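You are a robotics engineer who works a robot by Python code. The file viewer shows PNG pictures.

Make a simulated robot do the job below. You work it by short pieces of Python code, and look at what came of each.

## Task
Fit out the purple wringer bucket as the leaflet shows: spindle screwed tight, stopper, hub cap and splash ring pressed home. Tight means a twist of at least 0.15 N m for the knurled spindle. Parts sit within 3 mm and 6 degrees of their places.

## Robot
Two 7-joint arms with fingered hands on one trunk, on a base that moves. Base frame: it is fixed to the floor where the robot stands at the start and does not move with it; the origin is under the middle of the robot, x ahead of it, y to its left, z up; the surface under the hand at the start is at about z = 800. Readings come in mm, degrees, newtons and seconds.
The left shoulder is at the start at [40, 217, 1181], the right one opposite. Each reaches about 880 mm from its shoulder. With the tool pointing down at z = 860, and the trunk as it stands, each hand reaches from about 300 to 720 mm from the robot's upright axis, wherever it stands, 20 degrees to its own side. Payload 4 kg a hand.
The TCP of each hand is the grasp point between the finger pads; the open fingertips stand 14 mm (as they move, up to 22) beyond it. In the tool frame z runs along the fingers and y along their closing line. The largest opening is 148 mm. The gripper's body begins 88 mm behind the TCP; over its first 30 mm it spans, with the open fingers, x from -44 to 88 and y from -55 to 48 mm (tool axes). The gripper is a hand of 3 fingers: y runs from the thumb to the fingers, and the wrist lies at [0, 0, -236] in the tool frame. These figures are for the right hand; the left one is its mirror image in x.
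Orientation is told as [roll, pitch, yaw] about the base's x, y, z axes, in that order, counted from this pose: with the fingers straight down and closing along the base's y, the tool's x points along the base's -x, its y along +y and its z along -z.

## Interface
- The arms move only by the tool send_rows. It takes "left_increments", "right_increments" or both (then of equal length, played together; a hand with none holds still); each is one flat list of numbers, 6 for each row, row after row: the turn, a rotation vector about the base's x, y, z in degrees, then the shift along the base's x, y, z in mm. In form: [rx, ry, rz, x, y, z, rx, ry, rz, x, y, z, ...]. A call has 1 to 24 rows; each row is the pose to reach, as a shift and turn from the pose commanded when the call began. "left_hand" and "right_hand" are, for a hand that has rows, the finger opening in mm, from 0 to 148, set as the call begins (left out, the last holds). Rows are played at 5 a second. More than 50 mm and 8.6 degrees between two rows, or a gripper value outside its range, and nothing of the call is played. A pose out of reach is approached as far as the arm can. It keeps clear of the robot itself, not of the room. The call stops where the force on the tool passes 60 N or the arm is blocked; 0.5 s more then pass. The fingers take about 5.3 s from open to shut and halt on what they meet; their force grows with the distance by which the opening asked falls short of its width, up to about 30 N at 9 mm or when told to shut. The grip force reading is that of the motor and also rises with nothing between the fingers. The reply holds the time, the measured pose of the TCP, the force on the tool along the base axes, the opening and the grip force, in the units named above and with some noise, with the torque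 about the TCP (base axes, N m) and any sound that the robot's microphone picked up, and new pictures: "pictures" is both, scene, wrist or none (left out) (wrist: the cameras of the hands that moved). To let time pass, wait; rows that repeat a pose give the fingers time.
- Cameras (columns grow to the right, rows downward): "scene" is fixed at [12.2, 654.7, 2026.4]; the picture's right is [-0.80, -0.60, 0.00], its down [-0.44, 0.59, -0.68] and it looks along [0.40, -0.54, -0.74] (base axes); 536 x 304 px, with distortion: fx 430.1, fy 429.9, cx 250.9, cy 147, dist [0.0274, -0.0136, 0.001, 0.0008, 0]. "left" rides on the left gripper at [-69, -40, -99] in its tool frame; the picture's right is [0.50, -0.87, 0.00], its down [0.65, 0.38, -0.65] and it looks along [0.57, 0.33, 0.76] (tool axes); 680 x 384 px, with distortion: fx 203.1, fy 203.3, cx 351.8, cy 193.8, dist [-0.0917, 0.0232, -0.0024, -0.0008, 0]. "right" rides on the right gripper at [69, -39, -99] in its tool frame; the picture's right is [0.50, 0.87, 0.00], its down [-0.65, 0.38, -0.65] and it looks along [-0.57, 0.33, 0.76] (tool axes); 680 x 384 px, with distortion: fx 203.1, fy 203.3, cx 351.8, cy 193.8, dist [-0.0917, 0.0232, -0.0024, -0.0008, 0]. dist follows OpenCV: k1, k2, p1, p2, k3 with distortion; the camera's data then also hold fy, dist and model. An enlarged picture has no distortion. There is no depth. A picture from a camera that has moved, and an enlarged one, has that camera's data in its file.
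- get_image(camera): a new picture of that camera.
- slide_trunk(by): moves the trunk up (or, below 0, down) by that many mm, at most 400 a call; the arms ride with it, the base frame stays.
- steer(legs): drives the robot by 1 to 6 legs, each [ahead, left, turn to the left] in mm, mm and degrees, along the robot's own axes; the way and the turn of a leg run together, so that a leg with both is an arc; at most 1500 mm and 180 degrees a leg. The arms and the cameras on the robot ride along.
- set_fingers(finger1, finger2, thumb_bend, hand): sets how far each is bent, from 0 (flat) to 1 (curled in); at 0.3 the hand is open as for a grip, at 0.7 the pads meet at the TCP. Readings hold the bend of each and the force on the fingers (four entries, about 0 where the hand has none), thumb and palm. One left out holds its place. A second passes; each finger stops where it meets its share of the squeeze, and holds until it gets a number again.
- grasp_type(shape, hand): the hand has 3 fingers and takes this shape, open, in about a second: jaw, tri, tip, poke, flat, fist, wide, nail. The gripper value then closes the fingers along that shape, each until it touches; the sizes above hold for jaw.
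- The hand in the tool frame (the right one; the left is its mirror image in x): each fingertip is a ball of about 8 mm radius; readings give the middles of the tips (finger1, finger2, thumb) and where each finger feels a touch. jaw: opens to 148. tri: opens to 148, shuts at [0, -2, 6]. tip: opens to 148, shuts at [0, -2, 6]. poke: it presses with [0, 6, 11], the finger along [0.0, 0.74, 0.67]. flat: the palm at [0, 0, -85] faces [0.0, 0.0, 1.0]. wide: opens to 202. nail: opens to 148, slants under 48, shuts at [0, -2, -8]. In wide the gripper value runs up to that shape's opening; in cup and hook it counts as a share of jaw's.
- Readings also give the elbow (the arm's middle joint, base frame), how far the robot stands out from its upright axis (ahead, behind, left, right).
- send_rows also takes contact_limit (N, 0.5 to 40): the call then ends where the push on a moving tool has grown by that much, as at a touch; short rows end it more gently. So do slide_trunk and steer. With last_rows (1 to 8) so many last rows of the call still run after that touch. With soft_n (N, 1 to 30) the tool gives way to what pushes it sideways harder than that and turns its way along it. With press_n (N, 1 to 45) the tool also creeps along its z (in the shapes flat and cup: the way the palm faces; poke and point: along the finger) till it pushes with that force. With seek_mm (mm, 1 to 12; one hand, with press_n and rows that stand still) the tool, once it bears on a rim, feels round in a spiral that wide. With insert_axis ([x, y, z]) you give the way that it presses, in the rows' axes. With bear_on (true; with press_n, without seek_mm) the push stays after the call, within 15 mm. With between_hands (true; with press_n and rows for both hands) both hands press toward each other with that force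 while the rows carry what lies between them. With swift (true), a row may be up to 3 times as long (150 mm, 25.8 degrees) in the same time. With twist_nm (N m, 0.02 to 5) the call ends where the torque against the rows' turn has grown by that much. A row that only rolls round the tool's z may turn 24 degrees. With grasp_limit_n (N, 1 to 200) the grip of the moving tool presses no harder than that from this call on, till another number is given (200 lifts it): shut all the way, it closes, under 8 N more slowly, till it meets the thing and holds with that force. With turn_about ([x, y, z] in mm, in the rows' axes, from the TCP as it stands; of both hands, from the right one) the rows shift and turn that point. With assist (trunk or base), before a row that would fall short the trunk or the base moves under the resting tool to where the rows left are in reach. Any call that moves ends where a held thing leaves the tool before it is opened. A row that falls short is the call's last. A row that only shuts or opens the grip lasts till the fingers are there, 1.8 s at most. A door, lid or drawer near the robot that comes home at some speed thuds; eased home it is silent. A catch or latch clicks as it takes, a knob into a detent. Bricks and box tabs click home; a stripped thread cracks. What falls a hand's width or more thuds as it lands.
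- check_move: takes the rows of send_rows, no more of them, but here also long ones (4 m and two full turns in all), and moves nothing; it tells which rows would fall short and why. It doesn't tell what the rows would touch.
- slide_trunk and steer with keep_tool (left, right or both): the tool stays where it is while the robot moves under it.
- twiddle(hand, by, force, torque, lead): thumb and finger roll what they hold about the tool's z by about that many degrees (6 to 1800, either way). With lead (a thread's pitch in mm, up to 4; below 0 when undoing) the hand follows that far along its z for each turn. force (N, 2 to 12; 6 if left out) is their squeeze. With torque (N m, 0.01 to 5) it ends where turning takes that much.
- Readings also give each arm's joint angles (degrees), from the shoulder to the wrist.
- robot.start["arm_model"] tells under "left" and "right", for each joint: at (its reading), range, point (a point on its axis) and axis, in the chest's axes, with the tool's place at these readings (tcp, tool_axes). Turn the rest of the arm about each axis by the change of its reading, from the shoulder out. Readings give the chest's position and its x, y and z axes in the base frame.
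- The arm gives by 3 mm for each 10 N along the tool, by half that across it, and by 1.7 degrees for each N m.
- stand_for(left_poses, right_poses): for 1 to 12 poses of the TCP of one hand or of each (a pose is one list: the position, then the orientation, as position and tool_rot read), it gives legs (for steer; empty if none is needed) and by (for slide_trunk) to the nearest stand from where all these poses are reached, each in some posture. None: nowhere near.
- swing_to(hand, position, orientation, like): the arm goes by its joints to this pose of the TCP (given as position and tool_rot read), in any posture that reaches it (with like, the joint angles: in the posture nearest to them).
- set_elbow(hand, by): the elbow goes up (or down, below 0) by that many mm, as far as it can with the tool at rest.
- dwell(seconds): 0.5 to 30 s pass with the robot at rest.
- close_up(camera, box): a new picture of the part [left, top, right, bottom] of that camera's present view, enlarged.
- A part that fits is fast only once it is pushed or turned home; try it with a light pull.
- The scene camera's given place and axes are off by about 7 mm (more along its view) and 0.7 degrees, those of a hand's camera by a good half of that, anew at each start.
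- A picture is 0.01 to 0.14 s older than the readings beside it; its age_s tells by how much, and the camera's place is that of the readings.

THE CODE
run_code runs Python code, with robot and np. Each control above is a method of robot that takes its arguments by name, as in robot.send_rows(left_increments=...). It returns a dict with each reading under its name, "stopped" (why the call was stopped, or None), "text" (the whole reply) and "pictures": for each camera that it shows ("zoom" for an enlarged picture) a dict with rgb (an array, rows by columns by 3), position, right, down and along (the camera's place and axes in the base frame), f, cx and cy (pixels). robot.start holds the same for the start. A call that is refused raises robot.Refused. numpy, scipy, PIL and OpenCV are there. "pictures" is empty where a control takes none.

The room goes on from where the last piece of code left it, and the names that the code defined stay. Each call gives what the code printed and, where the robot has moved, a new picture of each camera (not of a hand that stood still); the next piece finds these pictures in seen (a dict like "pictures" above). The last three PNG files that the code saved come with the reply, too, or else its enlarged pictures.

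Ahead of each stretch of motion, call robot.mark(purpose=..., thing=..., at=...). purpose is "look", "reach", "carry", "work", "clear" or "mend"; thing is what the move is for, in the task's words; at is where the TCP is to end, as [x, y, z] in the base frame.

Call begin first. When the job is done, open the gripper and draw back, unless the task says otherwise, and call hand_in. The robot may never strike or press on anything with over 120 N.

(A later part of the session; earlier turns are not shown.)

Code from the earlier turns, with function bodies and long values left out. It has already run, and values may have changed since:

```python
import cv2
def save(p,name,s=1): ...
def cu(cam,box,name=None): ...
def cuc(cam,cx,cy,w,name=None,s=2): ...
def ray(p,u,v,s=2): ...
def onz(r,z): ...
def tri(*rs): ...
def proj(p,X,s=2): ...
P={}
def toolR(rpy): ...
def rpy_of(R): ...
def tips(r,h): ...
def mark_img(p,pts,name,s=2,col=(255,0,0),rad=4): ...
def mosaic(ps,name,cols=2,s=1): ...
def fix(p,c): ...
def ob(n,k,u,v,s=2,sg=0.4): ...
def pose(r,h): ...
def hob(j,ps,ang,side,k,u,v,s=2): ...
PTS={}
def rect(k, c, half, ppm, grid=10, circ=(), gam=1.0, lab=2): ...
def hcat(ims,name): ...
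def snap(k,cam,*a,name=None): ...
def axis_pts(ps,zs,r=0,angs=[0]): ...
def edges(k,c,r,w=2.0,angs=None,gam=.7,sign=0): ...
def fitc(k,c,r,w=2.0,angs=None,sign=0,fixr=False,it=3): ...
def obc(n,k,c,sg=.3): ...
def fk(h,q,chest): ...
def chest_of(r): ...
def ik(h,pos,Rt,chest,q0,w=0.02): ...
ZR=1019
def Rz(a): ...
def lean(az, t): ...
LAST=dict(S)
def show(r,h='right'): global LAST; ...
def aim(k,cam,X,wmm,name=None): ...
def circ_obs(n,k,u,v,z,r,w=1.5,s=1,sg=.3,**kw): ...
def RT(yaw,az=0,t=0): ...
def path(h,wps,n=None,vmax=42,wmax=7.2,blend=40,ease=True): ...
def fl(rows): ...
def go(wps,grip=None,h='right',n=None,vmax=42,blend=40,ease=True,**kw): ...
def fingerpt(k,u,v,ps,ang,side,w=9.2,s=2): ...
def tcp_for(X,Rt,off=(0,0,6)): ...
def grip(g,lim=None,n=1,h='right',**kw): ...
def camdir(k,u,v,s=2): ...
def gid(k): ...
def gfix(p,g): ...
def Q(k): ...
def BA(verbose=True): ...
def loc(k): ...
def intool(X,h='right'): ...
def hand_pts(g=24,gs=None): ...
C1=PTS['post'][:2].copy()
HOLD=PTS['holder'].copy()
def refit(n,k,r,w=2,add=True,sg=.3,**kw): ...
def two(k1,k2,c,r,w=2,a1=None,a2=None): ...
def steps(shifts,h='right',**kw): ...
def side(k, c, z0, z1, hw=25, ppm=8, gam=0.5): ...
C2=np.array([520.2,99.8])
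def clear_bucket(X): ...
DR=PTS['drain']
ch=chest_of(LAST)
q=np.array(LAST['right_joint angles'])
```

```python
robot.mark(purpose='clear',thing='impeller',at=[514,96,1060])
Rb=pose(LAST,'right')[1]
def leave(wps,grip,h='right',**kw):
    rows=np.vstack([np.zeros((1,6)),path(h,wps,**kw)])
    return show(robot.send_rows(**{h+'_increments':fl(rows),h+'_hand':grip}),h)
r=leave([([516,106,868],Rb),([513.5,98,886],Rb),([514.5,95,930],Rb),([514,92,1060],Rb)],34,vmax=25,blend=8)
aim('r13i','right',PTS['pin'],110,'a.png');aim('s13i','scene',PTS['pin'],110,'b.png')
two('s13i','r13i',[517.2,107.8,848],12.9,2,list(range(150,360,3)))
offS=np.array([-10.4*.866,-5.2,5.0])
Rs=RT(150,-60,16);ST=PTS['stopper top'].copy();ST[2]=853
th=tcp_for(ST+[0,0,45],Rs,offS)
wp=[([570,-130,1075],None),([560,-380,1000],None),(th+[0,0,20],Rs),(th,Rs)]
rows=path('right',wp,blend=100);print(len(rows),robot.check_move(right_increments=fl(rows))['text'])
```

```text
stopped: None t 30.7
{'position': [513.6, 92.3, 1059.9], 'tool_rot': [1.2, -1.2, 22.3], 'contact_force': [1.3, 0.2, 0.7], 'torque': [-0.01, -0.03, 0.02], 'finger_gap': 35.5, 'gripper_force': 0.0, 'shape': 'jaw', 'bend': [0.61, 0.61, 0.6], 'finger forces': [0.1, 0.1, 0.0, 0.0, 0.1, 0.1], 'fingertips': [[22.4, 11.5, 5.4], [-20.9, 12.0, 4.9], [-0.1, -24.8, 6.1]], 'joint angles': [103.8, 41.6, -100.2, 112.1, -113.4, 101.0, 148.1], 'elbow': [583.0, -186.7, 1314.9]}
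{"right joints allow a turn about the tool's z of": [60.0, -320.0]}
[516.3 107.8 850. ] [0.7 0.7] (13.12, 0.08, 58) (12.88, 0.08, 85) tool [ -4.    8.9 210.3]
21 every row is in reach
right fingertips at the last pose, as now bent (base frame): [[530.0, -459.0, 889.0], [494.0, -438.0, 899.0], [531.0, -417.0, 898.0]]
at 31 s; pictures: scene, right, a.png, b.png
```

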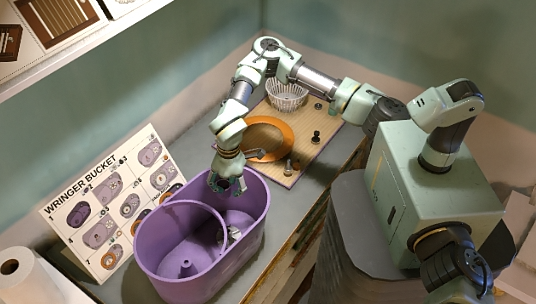

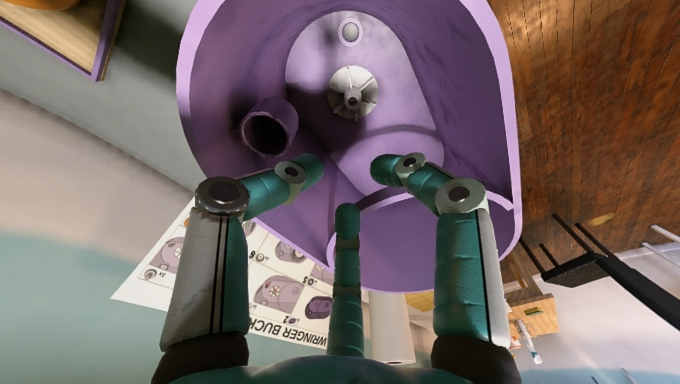

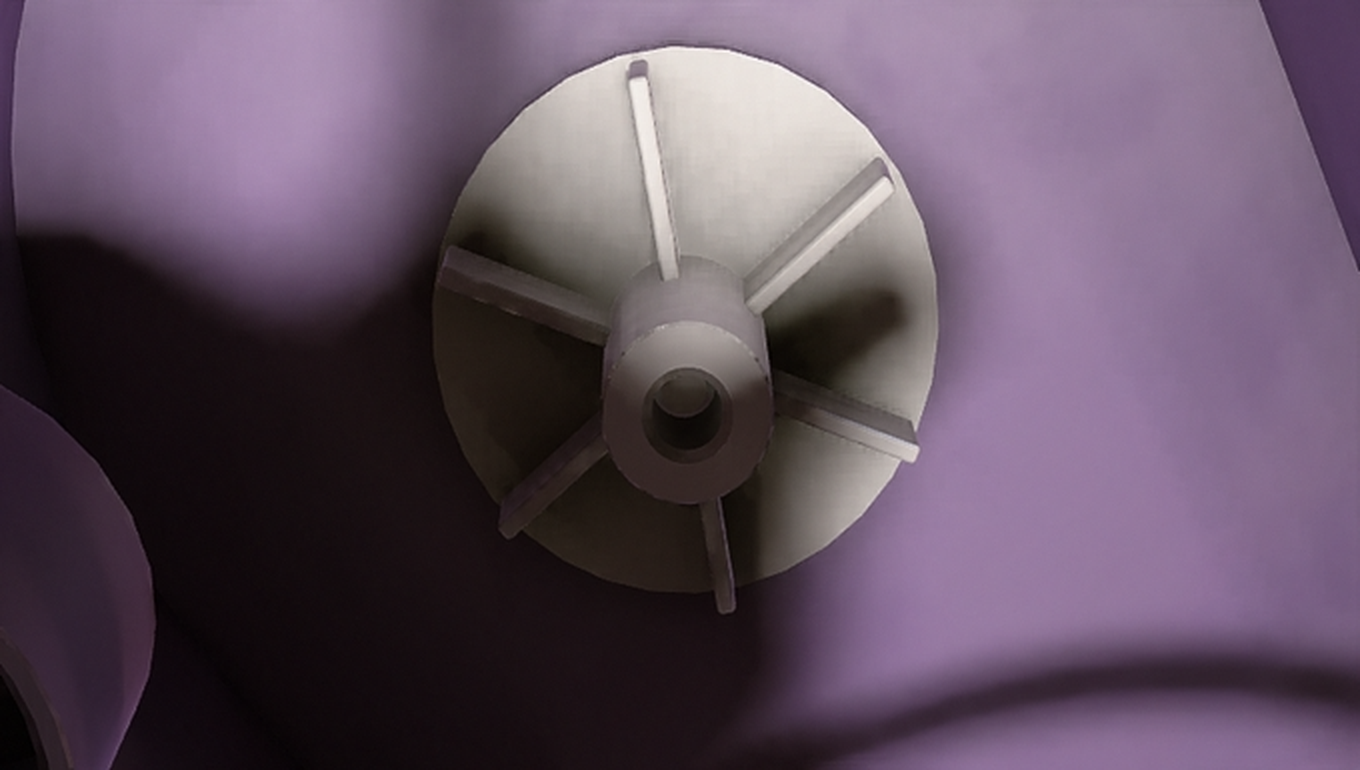

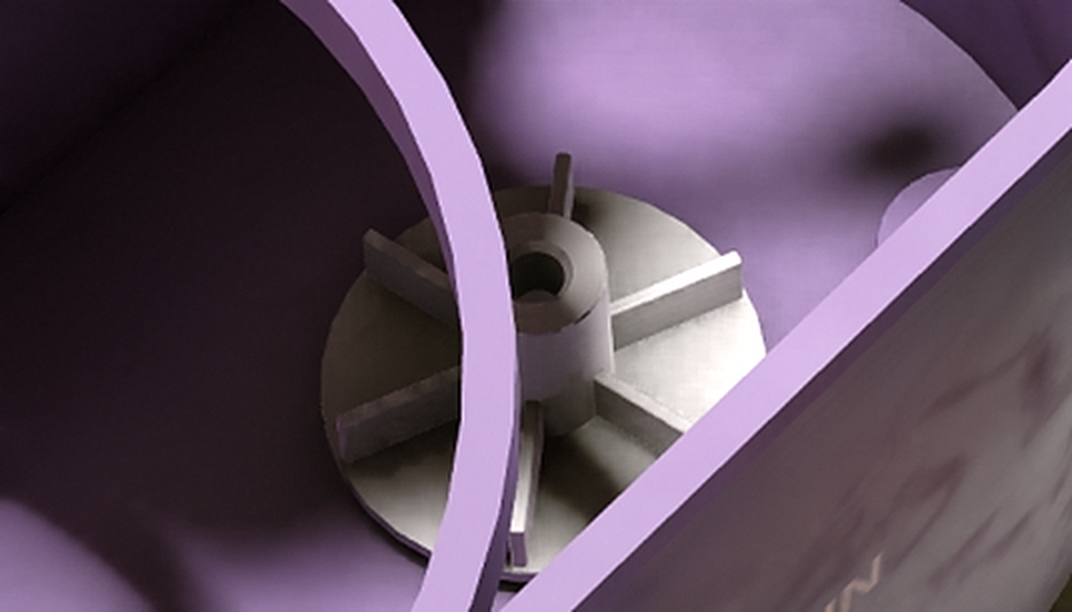

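```python
robot.mark(purpose='reach',thing='stopper',at=[float(x) for x in tcp_for(ST,Rs,offS)])
r=go(wp,grip=42,blend=100)
aim('r14st','right',ST,100,'a.png');aim('s14st','scene',ST+[0,0,25],120,'b.png')
refit('stopper top','r14st',8,2.5,add=False);refit('stopper top','s14st',8,1.5,add=False)
print(proj(Q('r14st'),PTS['stopper top']),proj(Q('s14st'),PTS['stopper top']))
```

```text
stopped: None t 35.8
{'position': [519.3, -439.2, 901.3], 'tool_rot': [-7.5, -14.0, 150.9], 'contact_force': [0.0, -1.1, 0.3], 'torque': [-0.03, -0.03, -0.01], 'finger_gap': 44.0, 'gripper_force': 0.1, 'shape': 'jaw', 'bend': [0.59, 0.59, 0.58], 'finger forces': [0.0, 0.0, 0.1, 0.0, 0.0, 0.1], 'fingertips': [[24.7, 14.2, 5.3], [-25.2, 14.5, 4.2], [-0.4, -29.0, 6.2]], 'joint angles': [103.6, 126.8, -115.7, 103.9, -115.2, 96.8, -70.0], 'elbow': [293.3, -570.5, 1195.4]}
{"right joints allow a turn about the tool's z of": [270.0, -100.0]}
stopper top r14st (array([ 512.8, -430.2,  860.6]), 8.17, 0.1, 86) [ 0.  -0.5  0. ]
stopper top s14st (array([ 513.2, -430.9,  860.6]), 8.0, 0.09, 72) [ 0.4 -1.2  0. ]
[[666.7 430.9]] [[527.1 368.4]]
at 36 s; pictures: scene, right, a.png, b.png
```

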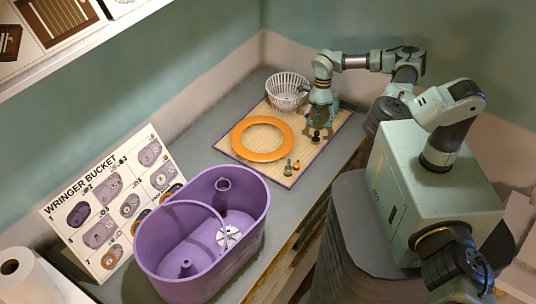

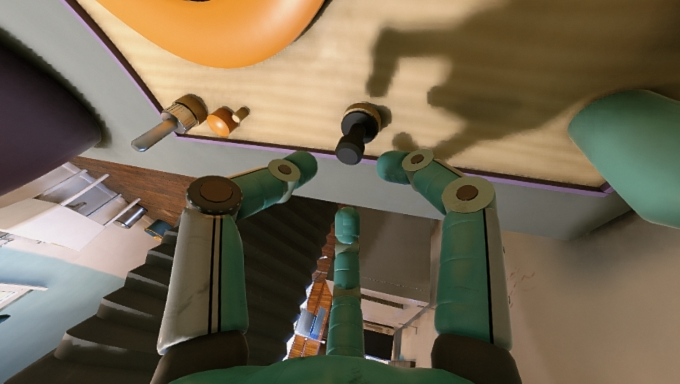

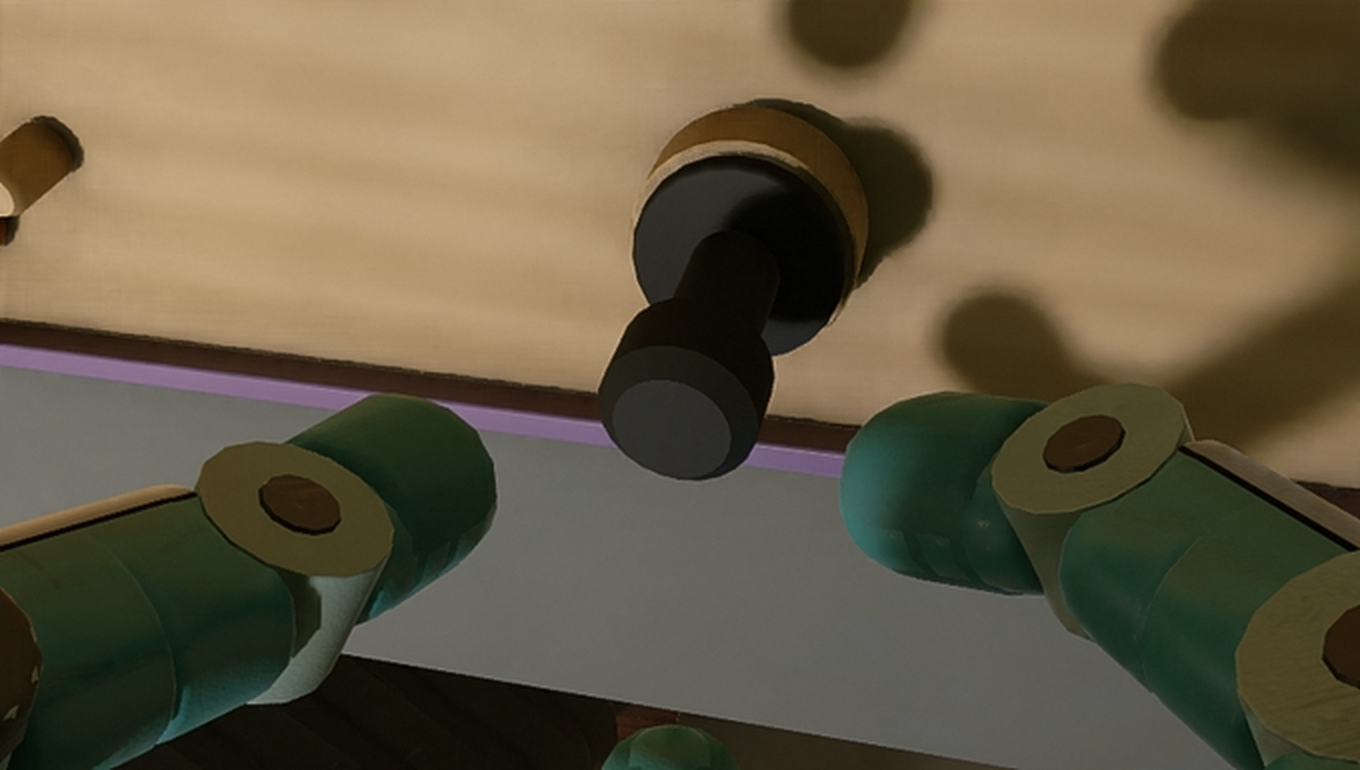

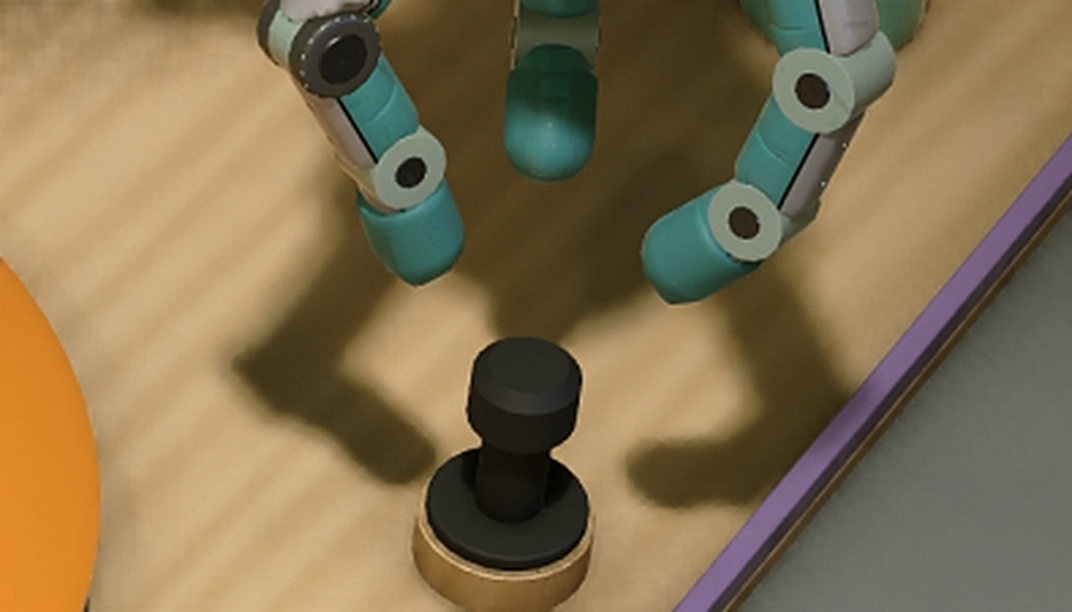

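```python
refit('stopper top','r14st',8,2.5)
aim('r14sp','right',PTS['spindle top']-[0,0,40],100);aim('r14cap','right',PTS['cap top'],50)
ST=np.array([512.8,-430.2,852.5])
r=go([(tcp_for(ST,Rs,offS),Rs)],vmax=18)
aim('r15st','right',ST,80,'a.png');aim('s15st','scene',ST+[0,0,5],90,'b.png')
c=two('r15st','s15st',[512.8,-430.2,860.6],8,1.5);print(intool(c-[0,0,8]),offS)
```

```text
stopper top r14st (array([ 512.8, -430.2,  860.6]), 8.17, 0.1, 86) [ 0.  -0.5  0. ]
stopped: None t 37.2
{'position': [517.8, -439.1, 854.0], 'tool_rot': [-8.4, -13.7, 151.2], 'contact_force': [-0.5, 0.2, -1.9], 'torque': [-0.01, 0.02, -0.02], 'finger_gap': 44.0, 'gripper_force': 0.0, 'shape': 'jaw', 'bend': [0.59, 0.59, 0.58], 'finger forces': [0.0, 0.0, 0.1, 0.0, 0.0, 0.0], 'fingertips': [[24.7, 14.2, 5.3], [-25.2, 14.5, 4.2], [-0.4, -29.0, 6.2]], 'joint angles': [109.6, 127.2, -125.4, 100.2, -116.1, 90.9, -70.2], 'elbow': [291.4, -565.0, 1169.0]}
{"right joints allow a turn about the tool's z of": [270.0, -100.0]}
[ 513.2 -430.8  860.7] [0.1 0.1] (8.1, 0.03, 84) (8.02, 0.07, 80) tool [-9.5 -5.7 -3.9]
[-7.6 -4.6  3.8] [-9.  -5.2  5. ]
at 37 s; pictures: scene, right, a.png, b.png
```

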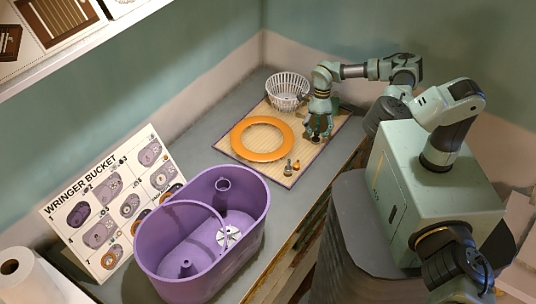

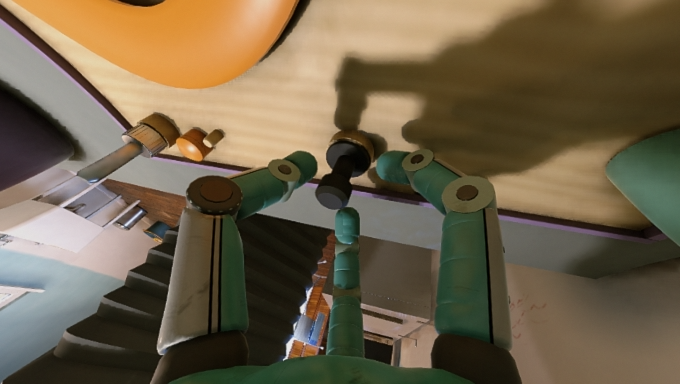

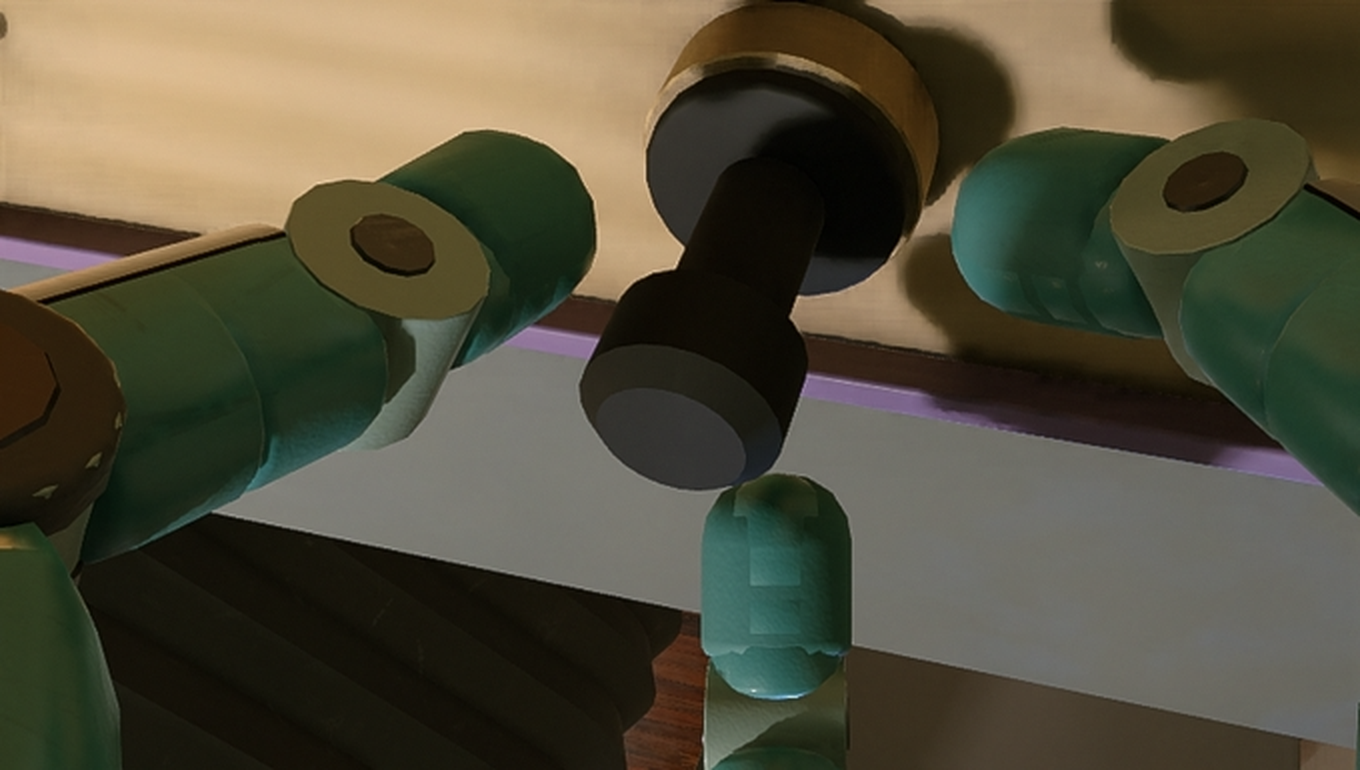

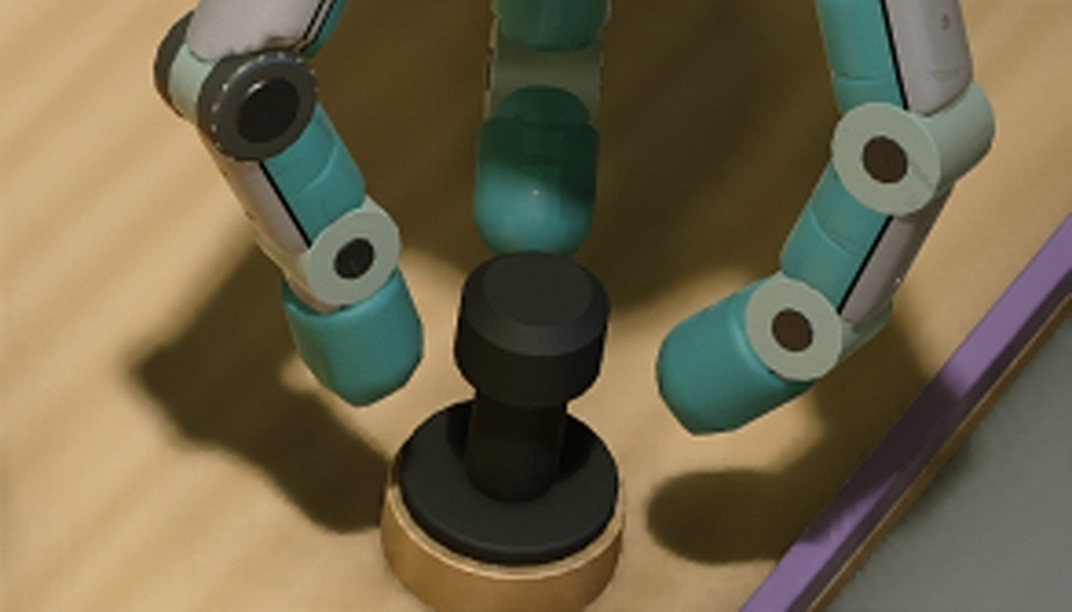

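```python
r=show(robot.set_fingers(hand='right',finger1=0.66,finger2=0.7,thumb_bend=0.7))
aim('r16st','right',ST,80,'a.png');aim('s16st','scene',ST+[0,0,-5],90,'b.png')
c=two('r16st','s16st',[513.2,-430.8,860.6],8,1.5);print(intool(c-[0,0,8]),offS)
```

```text
stopped: None t 38.6
{'position': [517.5, -439.4, 853.9], 'tool_rot': [-8.4, -13.7, 151.2], 'contact_force': [0.4, 0.8, 0.1], 'mean force': [-0.06, 0.11, 0.21], 'torque': [0.03, 0.02, 0.01], 'finger_gap': 1.0, 'gripper_force': 0.1, 'shape': 'fingers', 'bend': [0.66, 0.63, 0.76], 'finger forces': [0.0, 0.1, 0.0, 0.0, 0.0, 0.0], 'fingertips': [[12.6, 7.3, 6.0], [-16.1, 7.4, 9.3], [-0.1, 0.6, 1.2]], 'joint angles': [109.5, 127.3, -125.3, 100.3, -116.1, 90.8, -70.1], 'elbow': [291.7, -564.4, 1168.7]}
{'left_mean force': [-0.23, 0.09, 0.01]}
[ 514.  -430.1  860.8] [0.1 0.1] (7.77, 0.23, 54) (7.67, 0.25, 33) tool [-8.9 -7.1 -3.9]
[-7.  -6.   3.8] [-9.  -5.2  5. ]
at 39 s; pictures: scene, right, a.png, b.png
```

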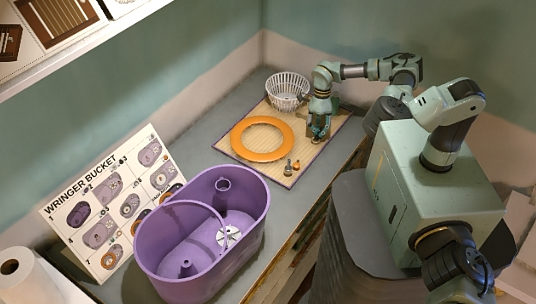

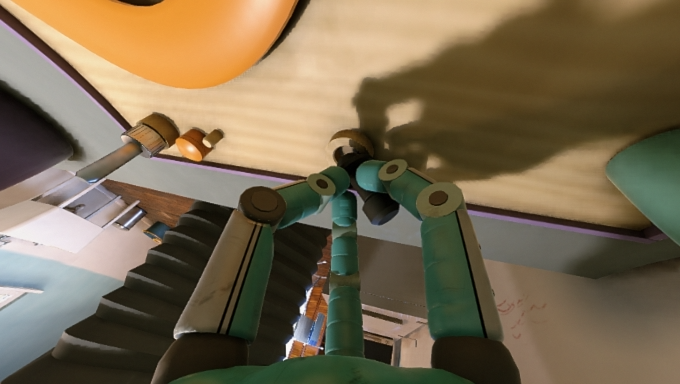

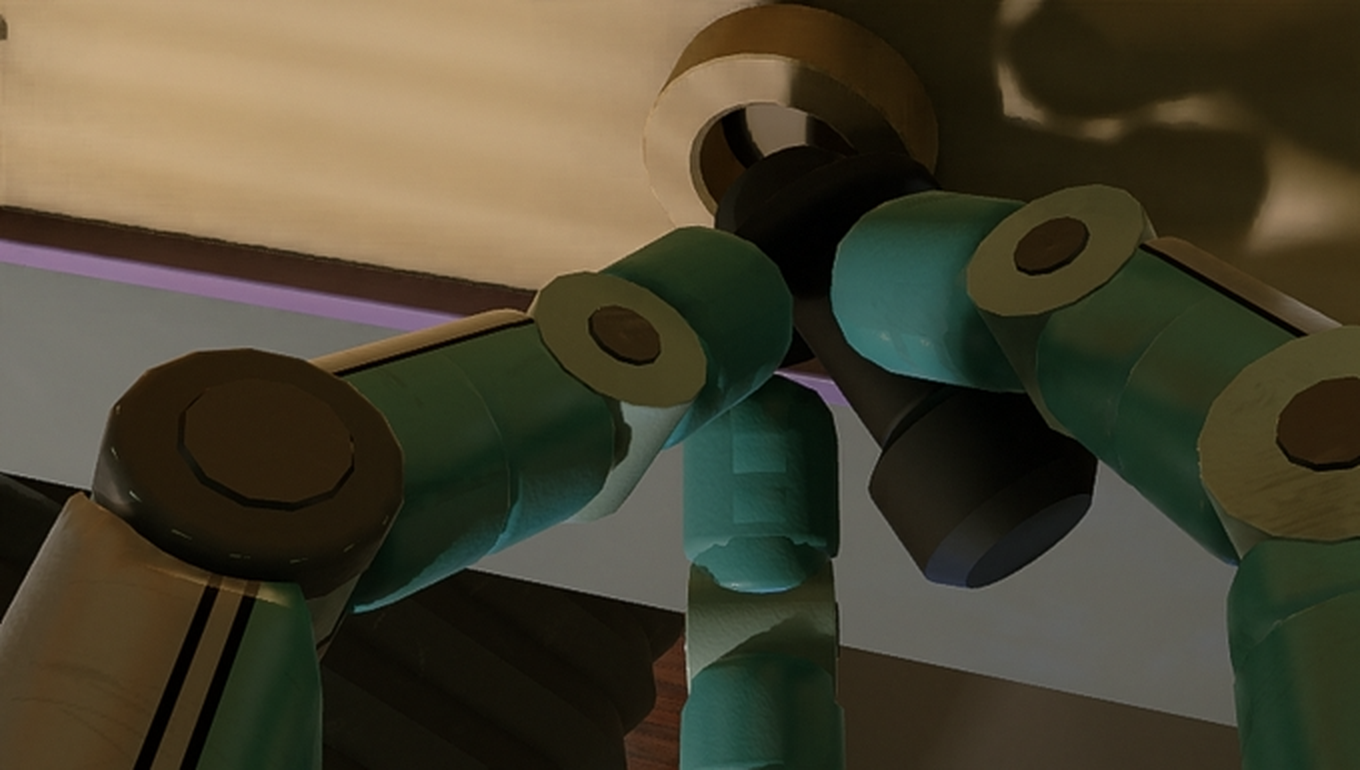

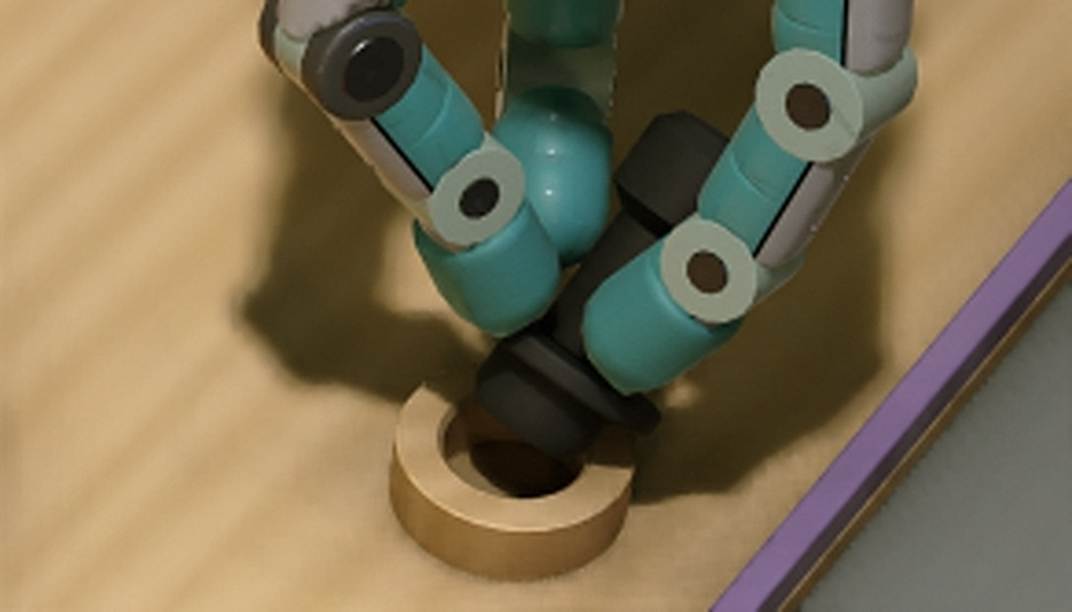

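```python
aim('r17st','right',ST+[0,0,-10],110,'a.png');aim('s17st','scene',ST+[0,0,-15],130,'b.png')
snap('r17f','right');save(P['r17f'],'c.png',2)
```

```text
at 39 s; pictures: a.png, b.png, c.png
```

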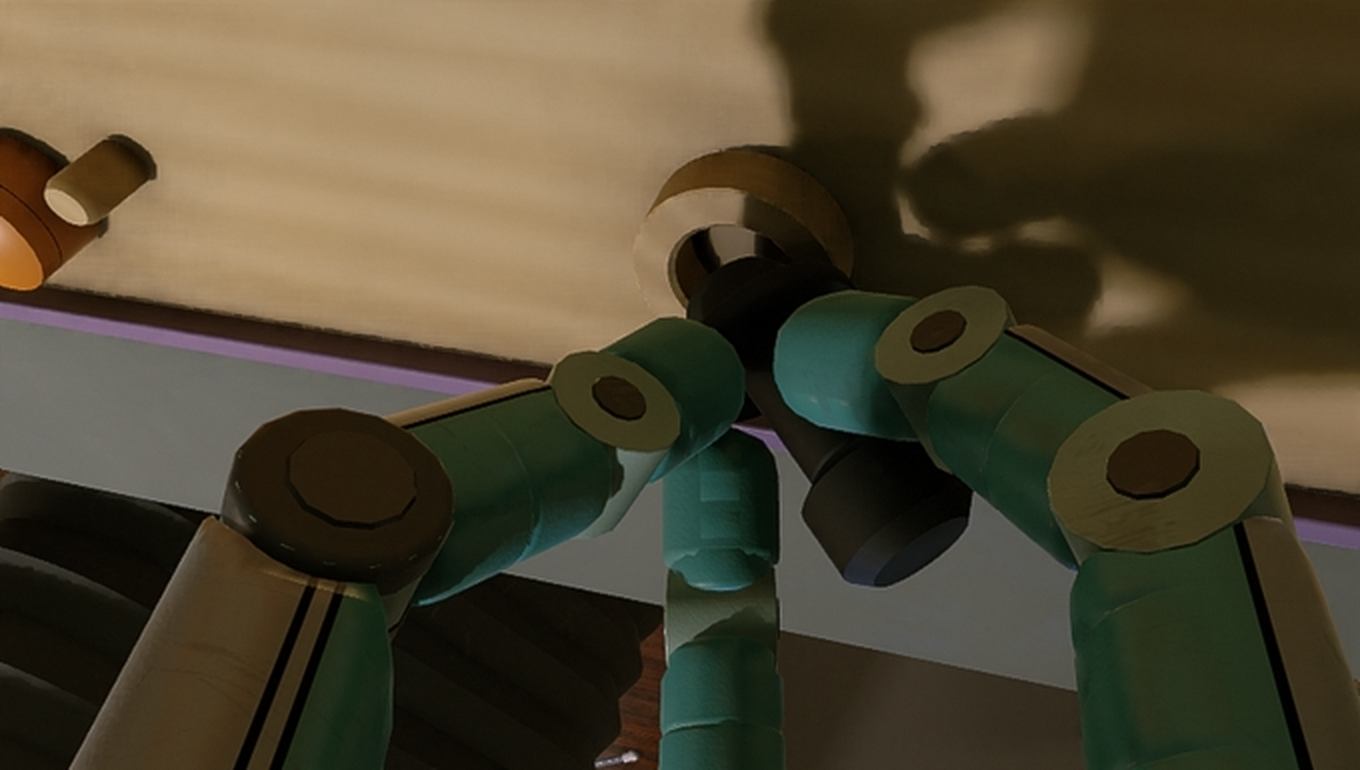

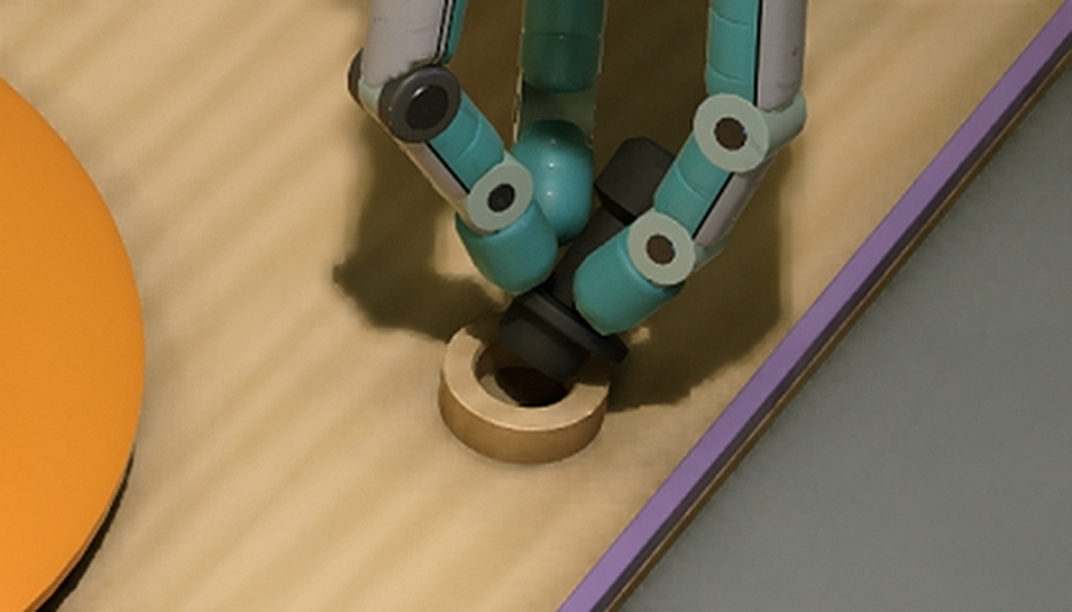

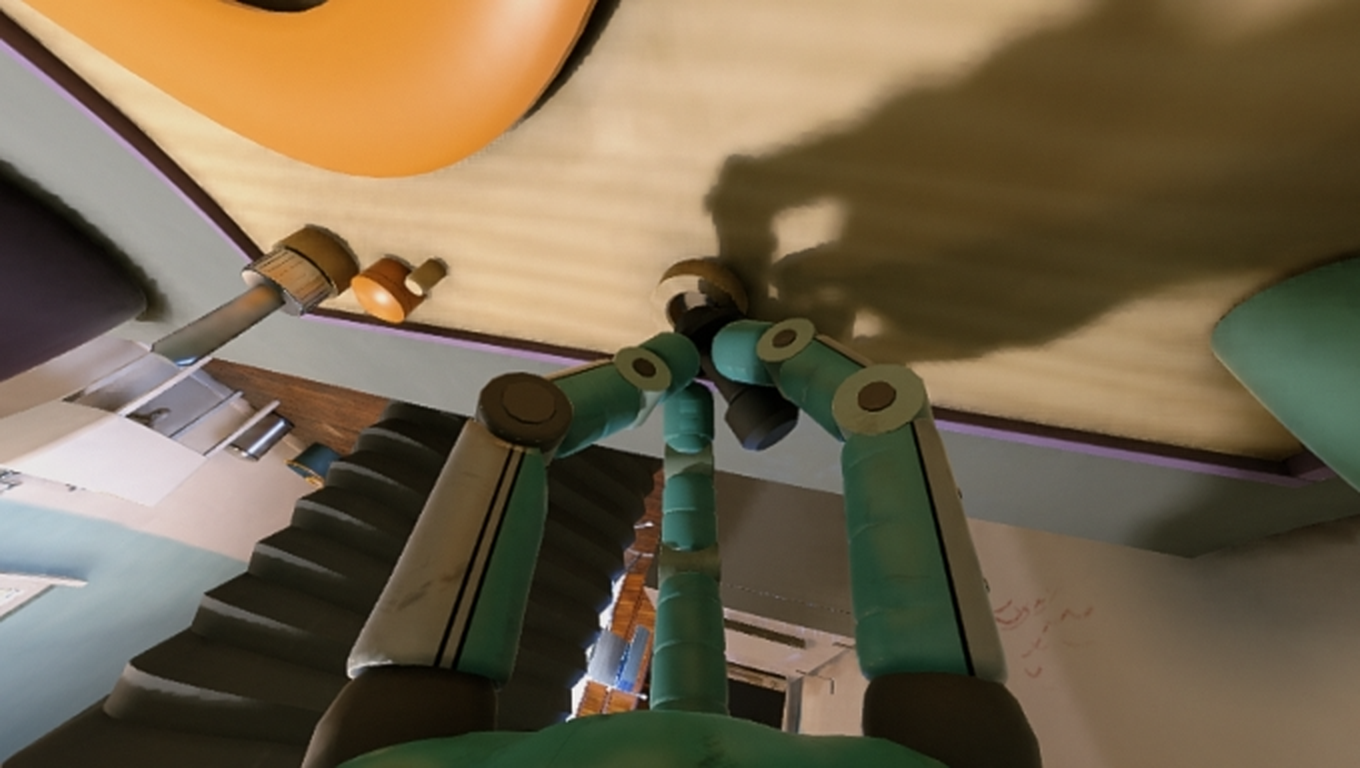

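```python
def rings(top,ax,prof,n=36):
    ax=np.array(ax,float);ax/=np.linalg.norm(ax);e1=np.cross(ax,[1,0,0.1]);e1/=np.linalg.norm(e1);e2=np.cross(ax,e1)
    A=np.linspace(0,2*np.pi,n,endpoint=False)
    return np.vstack([np.array(top)-s*ax+r*(np.outer(np.cos(A),e1)+np.outer(np.sin(A),e2)) for s,r in prof])
STP=[(0,8),(3,11),(14,11),(14,7),(38,7),(38,16.3),(42,16.3),(42,10.3),(52,10.3)]
def bright(p,g=.55):
    q=dict(p);q['rgb']=(255*(p['rgb']/255.)**g).astype(np.uint8);return q
top,e=tri(ray(Q('r16st'),1030,540),ray(Q('s16st'),705,135));print(top,e)
fc,e=tri(ray(Q('r16st'),835,265),ray(Q('s16st'),585,375));print(fc,e,np.linalg.norm(top-fc))
ax=(top-fc)/np.linalg.norm(top-fc);print(ax*100)
mark_img(bright(Q('r16st')),rings(top,ax,STP),'a.png',rad=1);mark_img(bright(Q('s16st')),rings(top,ax,STP),'b.png',rad=1)
print(tips(LAST,'right'));hc=two('r16st','s16st',[513.2,-430.8,818.5],18,1.5,range(-30,110,3),range(60,200,3));print(fitc('s16st',hc,11,1.5,range(60,200,3)))
```

```text
[ 506.3 -467.8  858.5] [1.3 1.3]
[ 508.6 -440.7  826.6] [0.5 0.5] 41.90564640024417
[ -5.6 -64.7  76. ]
[[ 523.7 -450.1  844.1]
 [ 498.8 -435.9  847.7]
 [ 516.9 -439.6  852.7]]
[ 513.5 -430.4  817.3] [0.5 0.5] (17.27, 0.12, 45) (17.99, 0.03, 47) tool [ 1.1 -0.4 37.9]
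(array([ 513.5, -430.8,  817.3]), 11.27, 0.06, 46)
at 39 s; pictures: a.png, b.png
```

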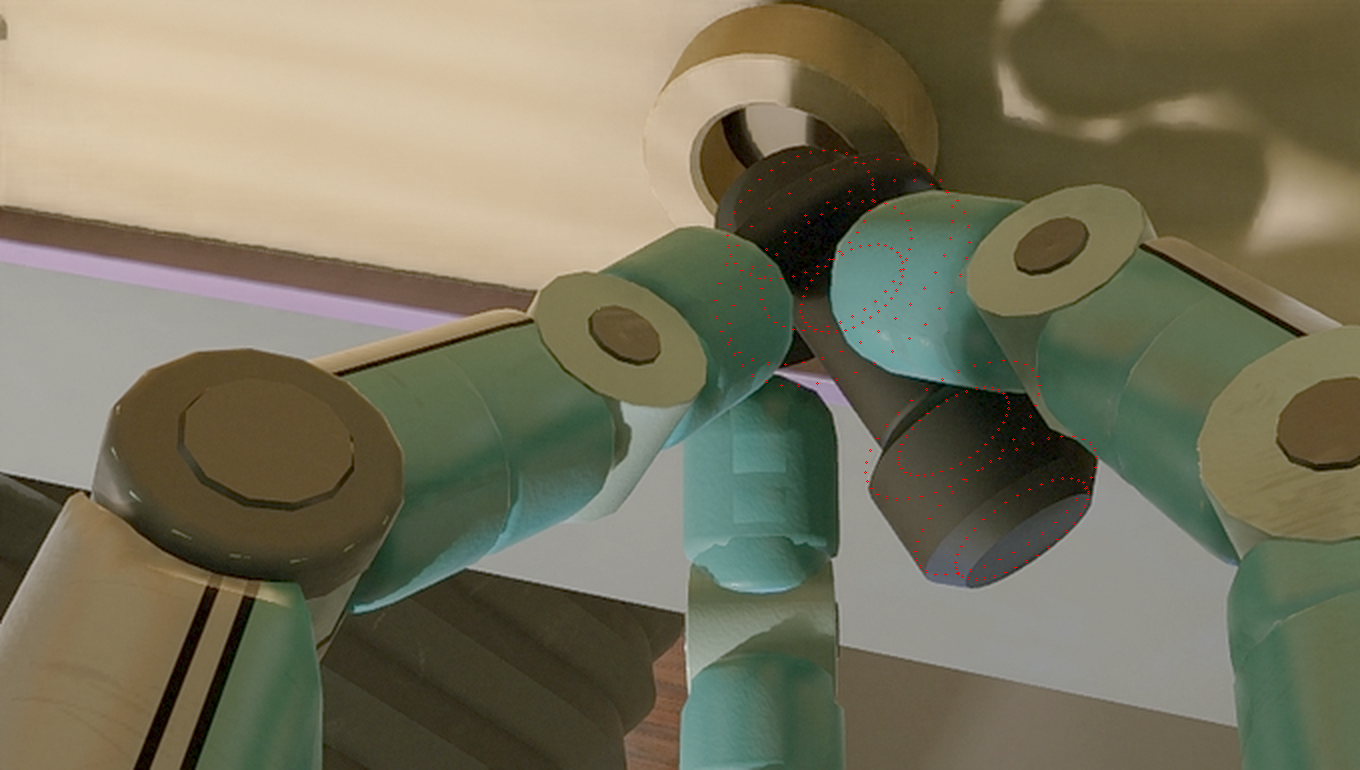

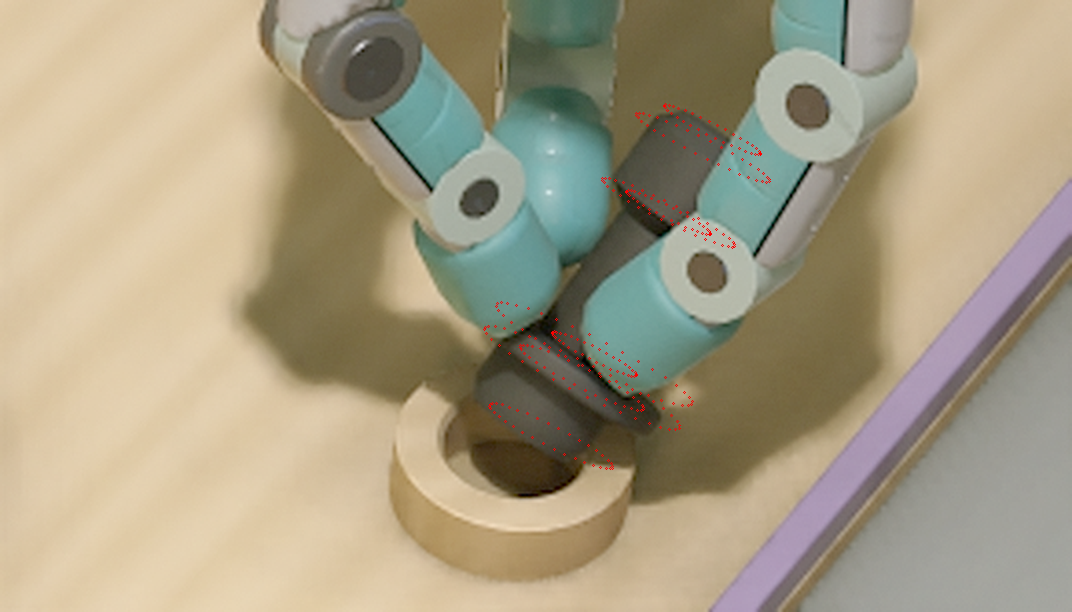

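```python
robot.mark(purpose='mend',thing='stopper',at=[508,-466,856])
r=steps([[1.5,2,4],[3,5,13],[4,6,28],[4,3,42],[4,0,50]])
aim('r18st','right',[509,-448,836],80);aim('s18st','scene',[509,-448,836],80)
mark_img(bright(Q('r18st')),rings(top,ax,STP),'a.png',rad=1);mark_img(bright(Q('s18st')),rings(top,ax,STP),'b.png',rad=1)
```

```text
stopped: None t 40.7
{'position': [522.1, -440.8, 903.8], 'tool_rot': [-8.4, -13.7, 151.2], 'contact_force': [-0.3, 0.8, 1.0], 'torque': [0.0, 0.0, 0.03], 'finger_gap': 5.4, 'gripper_force': 0.1, 'shape': 'fingers', 'bend': [0.66, 0.64, 0.7], 'finger forces': [0.0, 0.1, 0.0, 0.0, 0.0, 0.1], 'fingertips': [[12.6, 7.3, 6.0], [-15.1, 5.8, 9.9], [0.1, -7.7, 6.2]], 'joint angles': [103.6, 126.9, -115.0, 103.6, -114.6, 96.9, -70.7], 'elbow': [286.4, -570.7, 1193.4]}
{"right joints allow a turn about the tool's z of": [270.0, -100.0]}
at 41 s; pictures: scene, right, a.png, b.png
```

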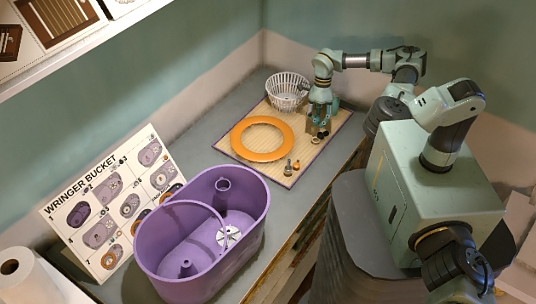

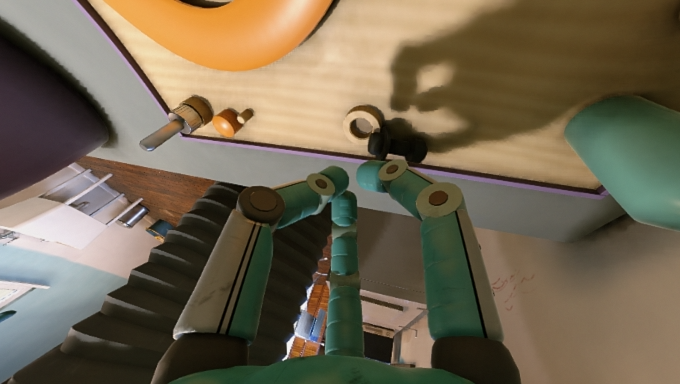

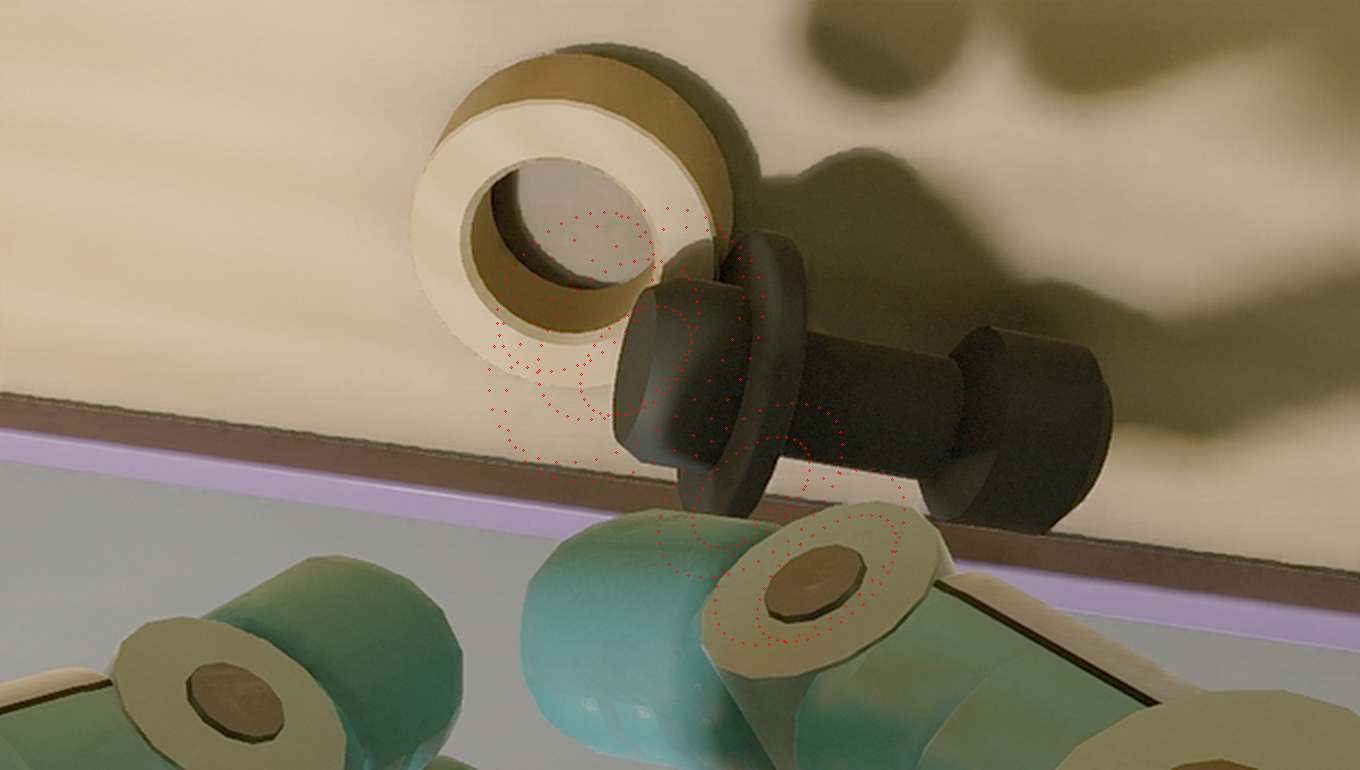

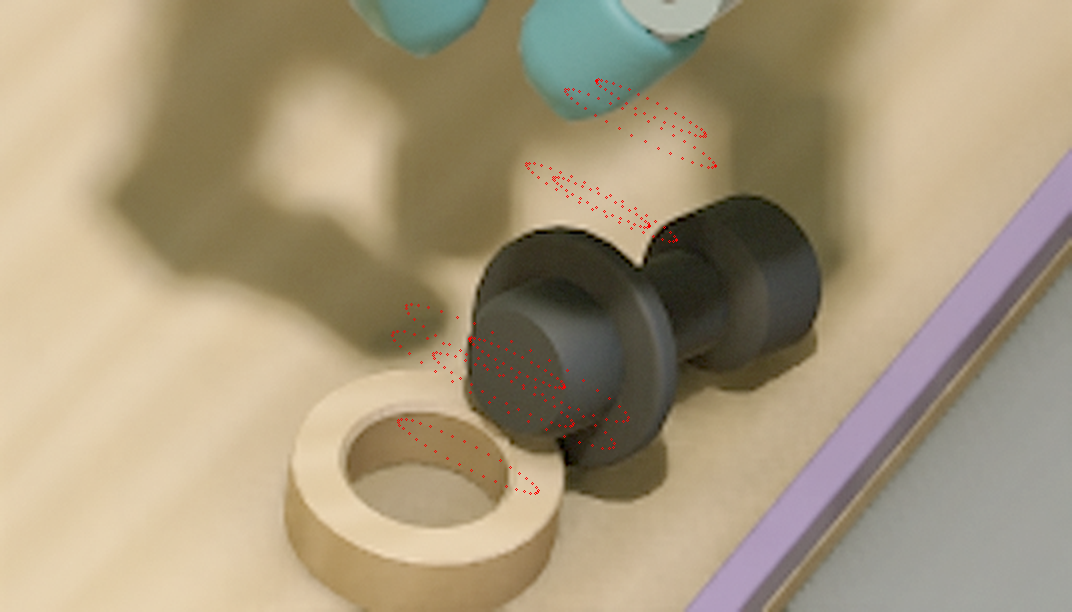

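```python
STP=[(0,8),(3,11),(13,11),(16,8),(16,7),(38,7),(38,16),(42,16),(42,10.2),(50,10.2),(52,8.3)]
pe,e=tri(ray(Q('r18st'),637,368),ray(Q('s18st'),517,368));print(pe,e)
kn,e=tri(ray(Q('r18st'),1030,428),ray(Q('s18st'),735,282));print(kn,e,np.linalg.norm(kn-pe))
ax=(kn-pe)/np.linalg.norm(kn-pe);top=kn+8*ax;print(ax*100,np.degrees(np.arctan2(ax[1],ax[0])),np.degrees(np.arcsin(ax[2])))
mark_img(bright(Q('r18st')),rings(top,ax,STP),'a.png',rad=1);mark_img(bright(Q('s18st')),rings(top,ax,STP),'b.png',rad=1)
hc=two('r18st','s18st',[513.5,-430.6,817.5],11.3,1.5,range(0,200,3),range(60,230,3))
print(fitc('r18st',[hc[0],hc[1],806],18,2,range(-30,50,2),fixr=True),fitc('s18st',[hc[0],hc[1],806],18,2,range(50,180,2),fixr=True))
```

```text
[ 507.8 -443.   829.3] [0.4 0.4]
[ 497.8 -487.2  815.9] [1. 1.] 47.17708381349589
[-21.3 -93.5 -28.3] -102.8051623998207 -16.44522735212588
[ 513.3 -430.9  816.6] [0.1 0.1] (10.97, 0.16, 52) (10.8, 0.08, 57) tool [ 8.5  8.4 87.4]
(array([ 513.2, -431.7,  806. ]), 18.0, 0.08, 37) (array([ 513.4, -431.3,  806. ]), 18.0, 0.05, 30)
at 41 s; pictures: a.png, b.png
```

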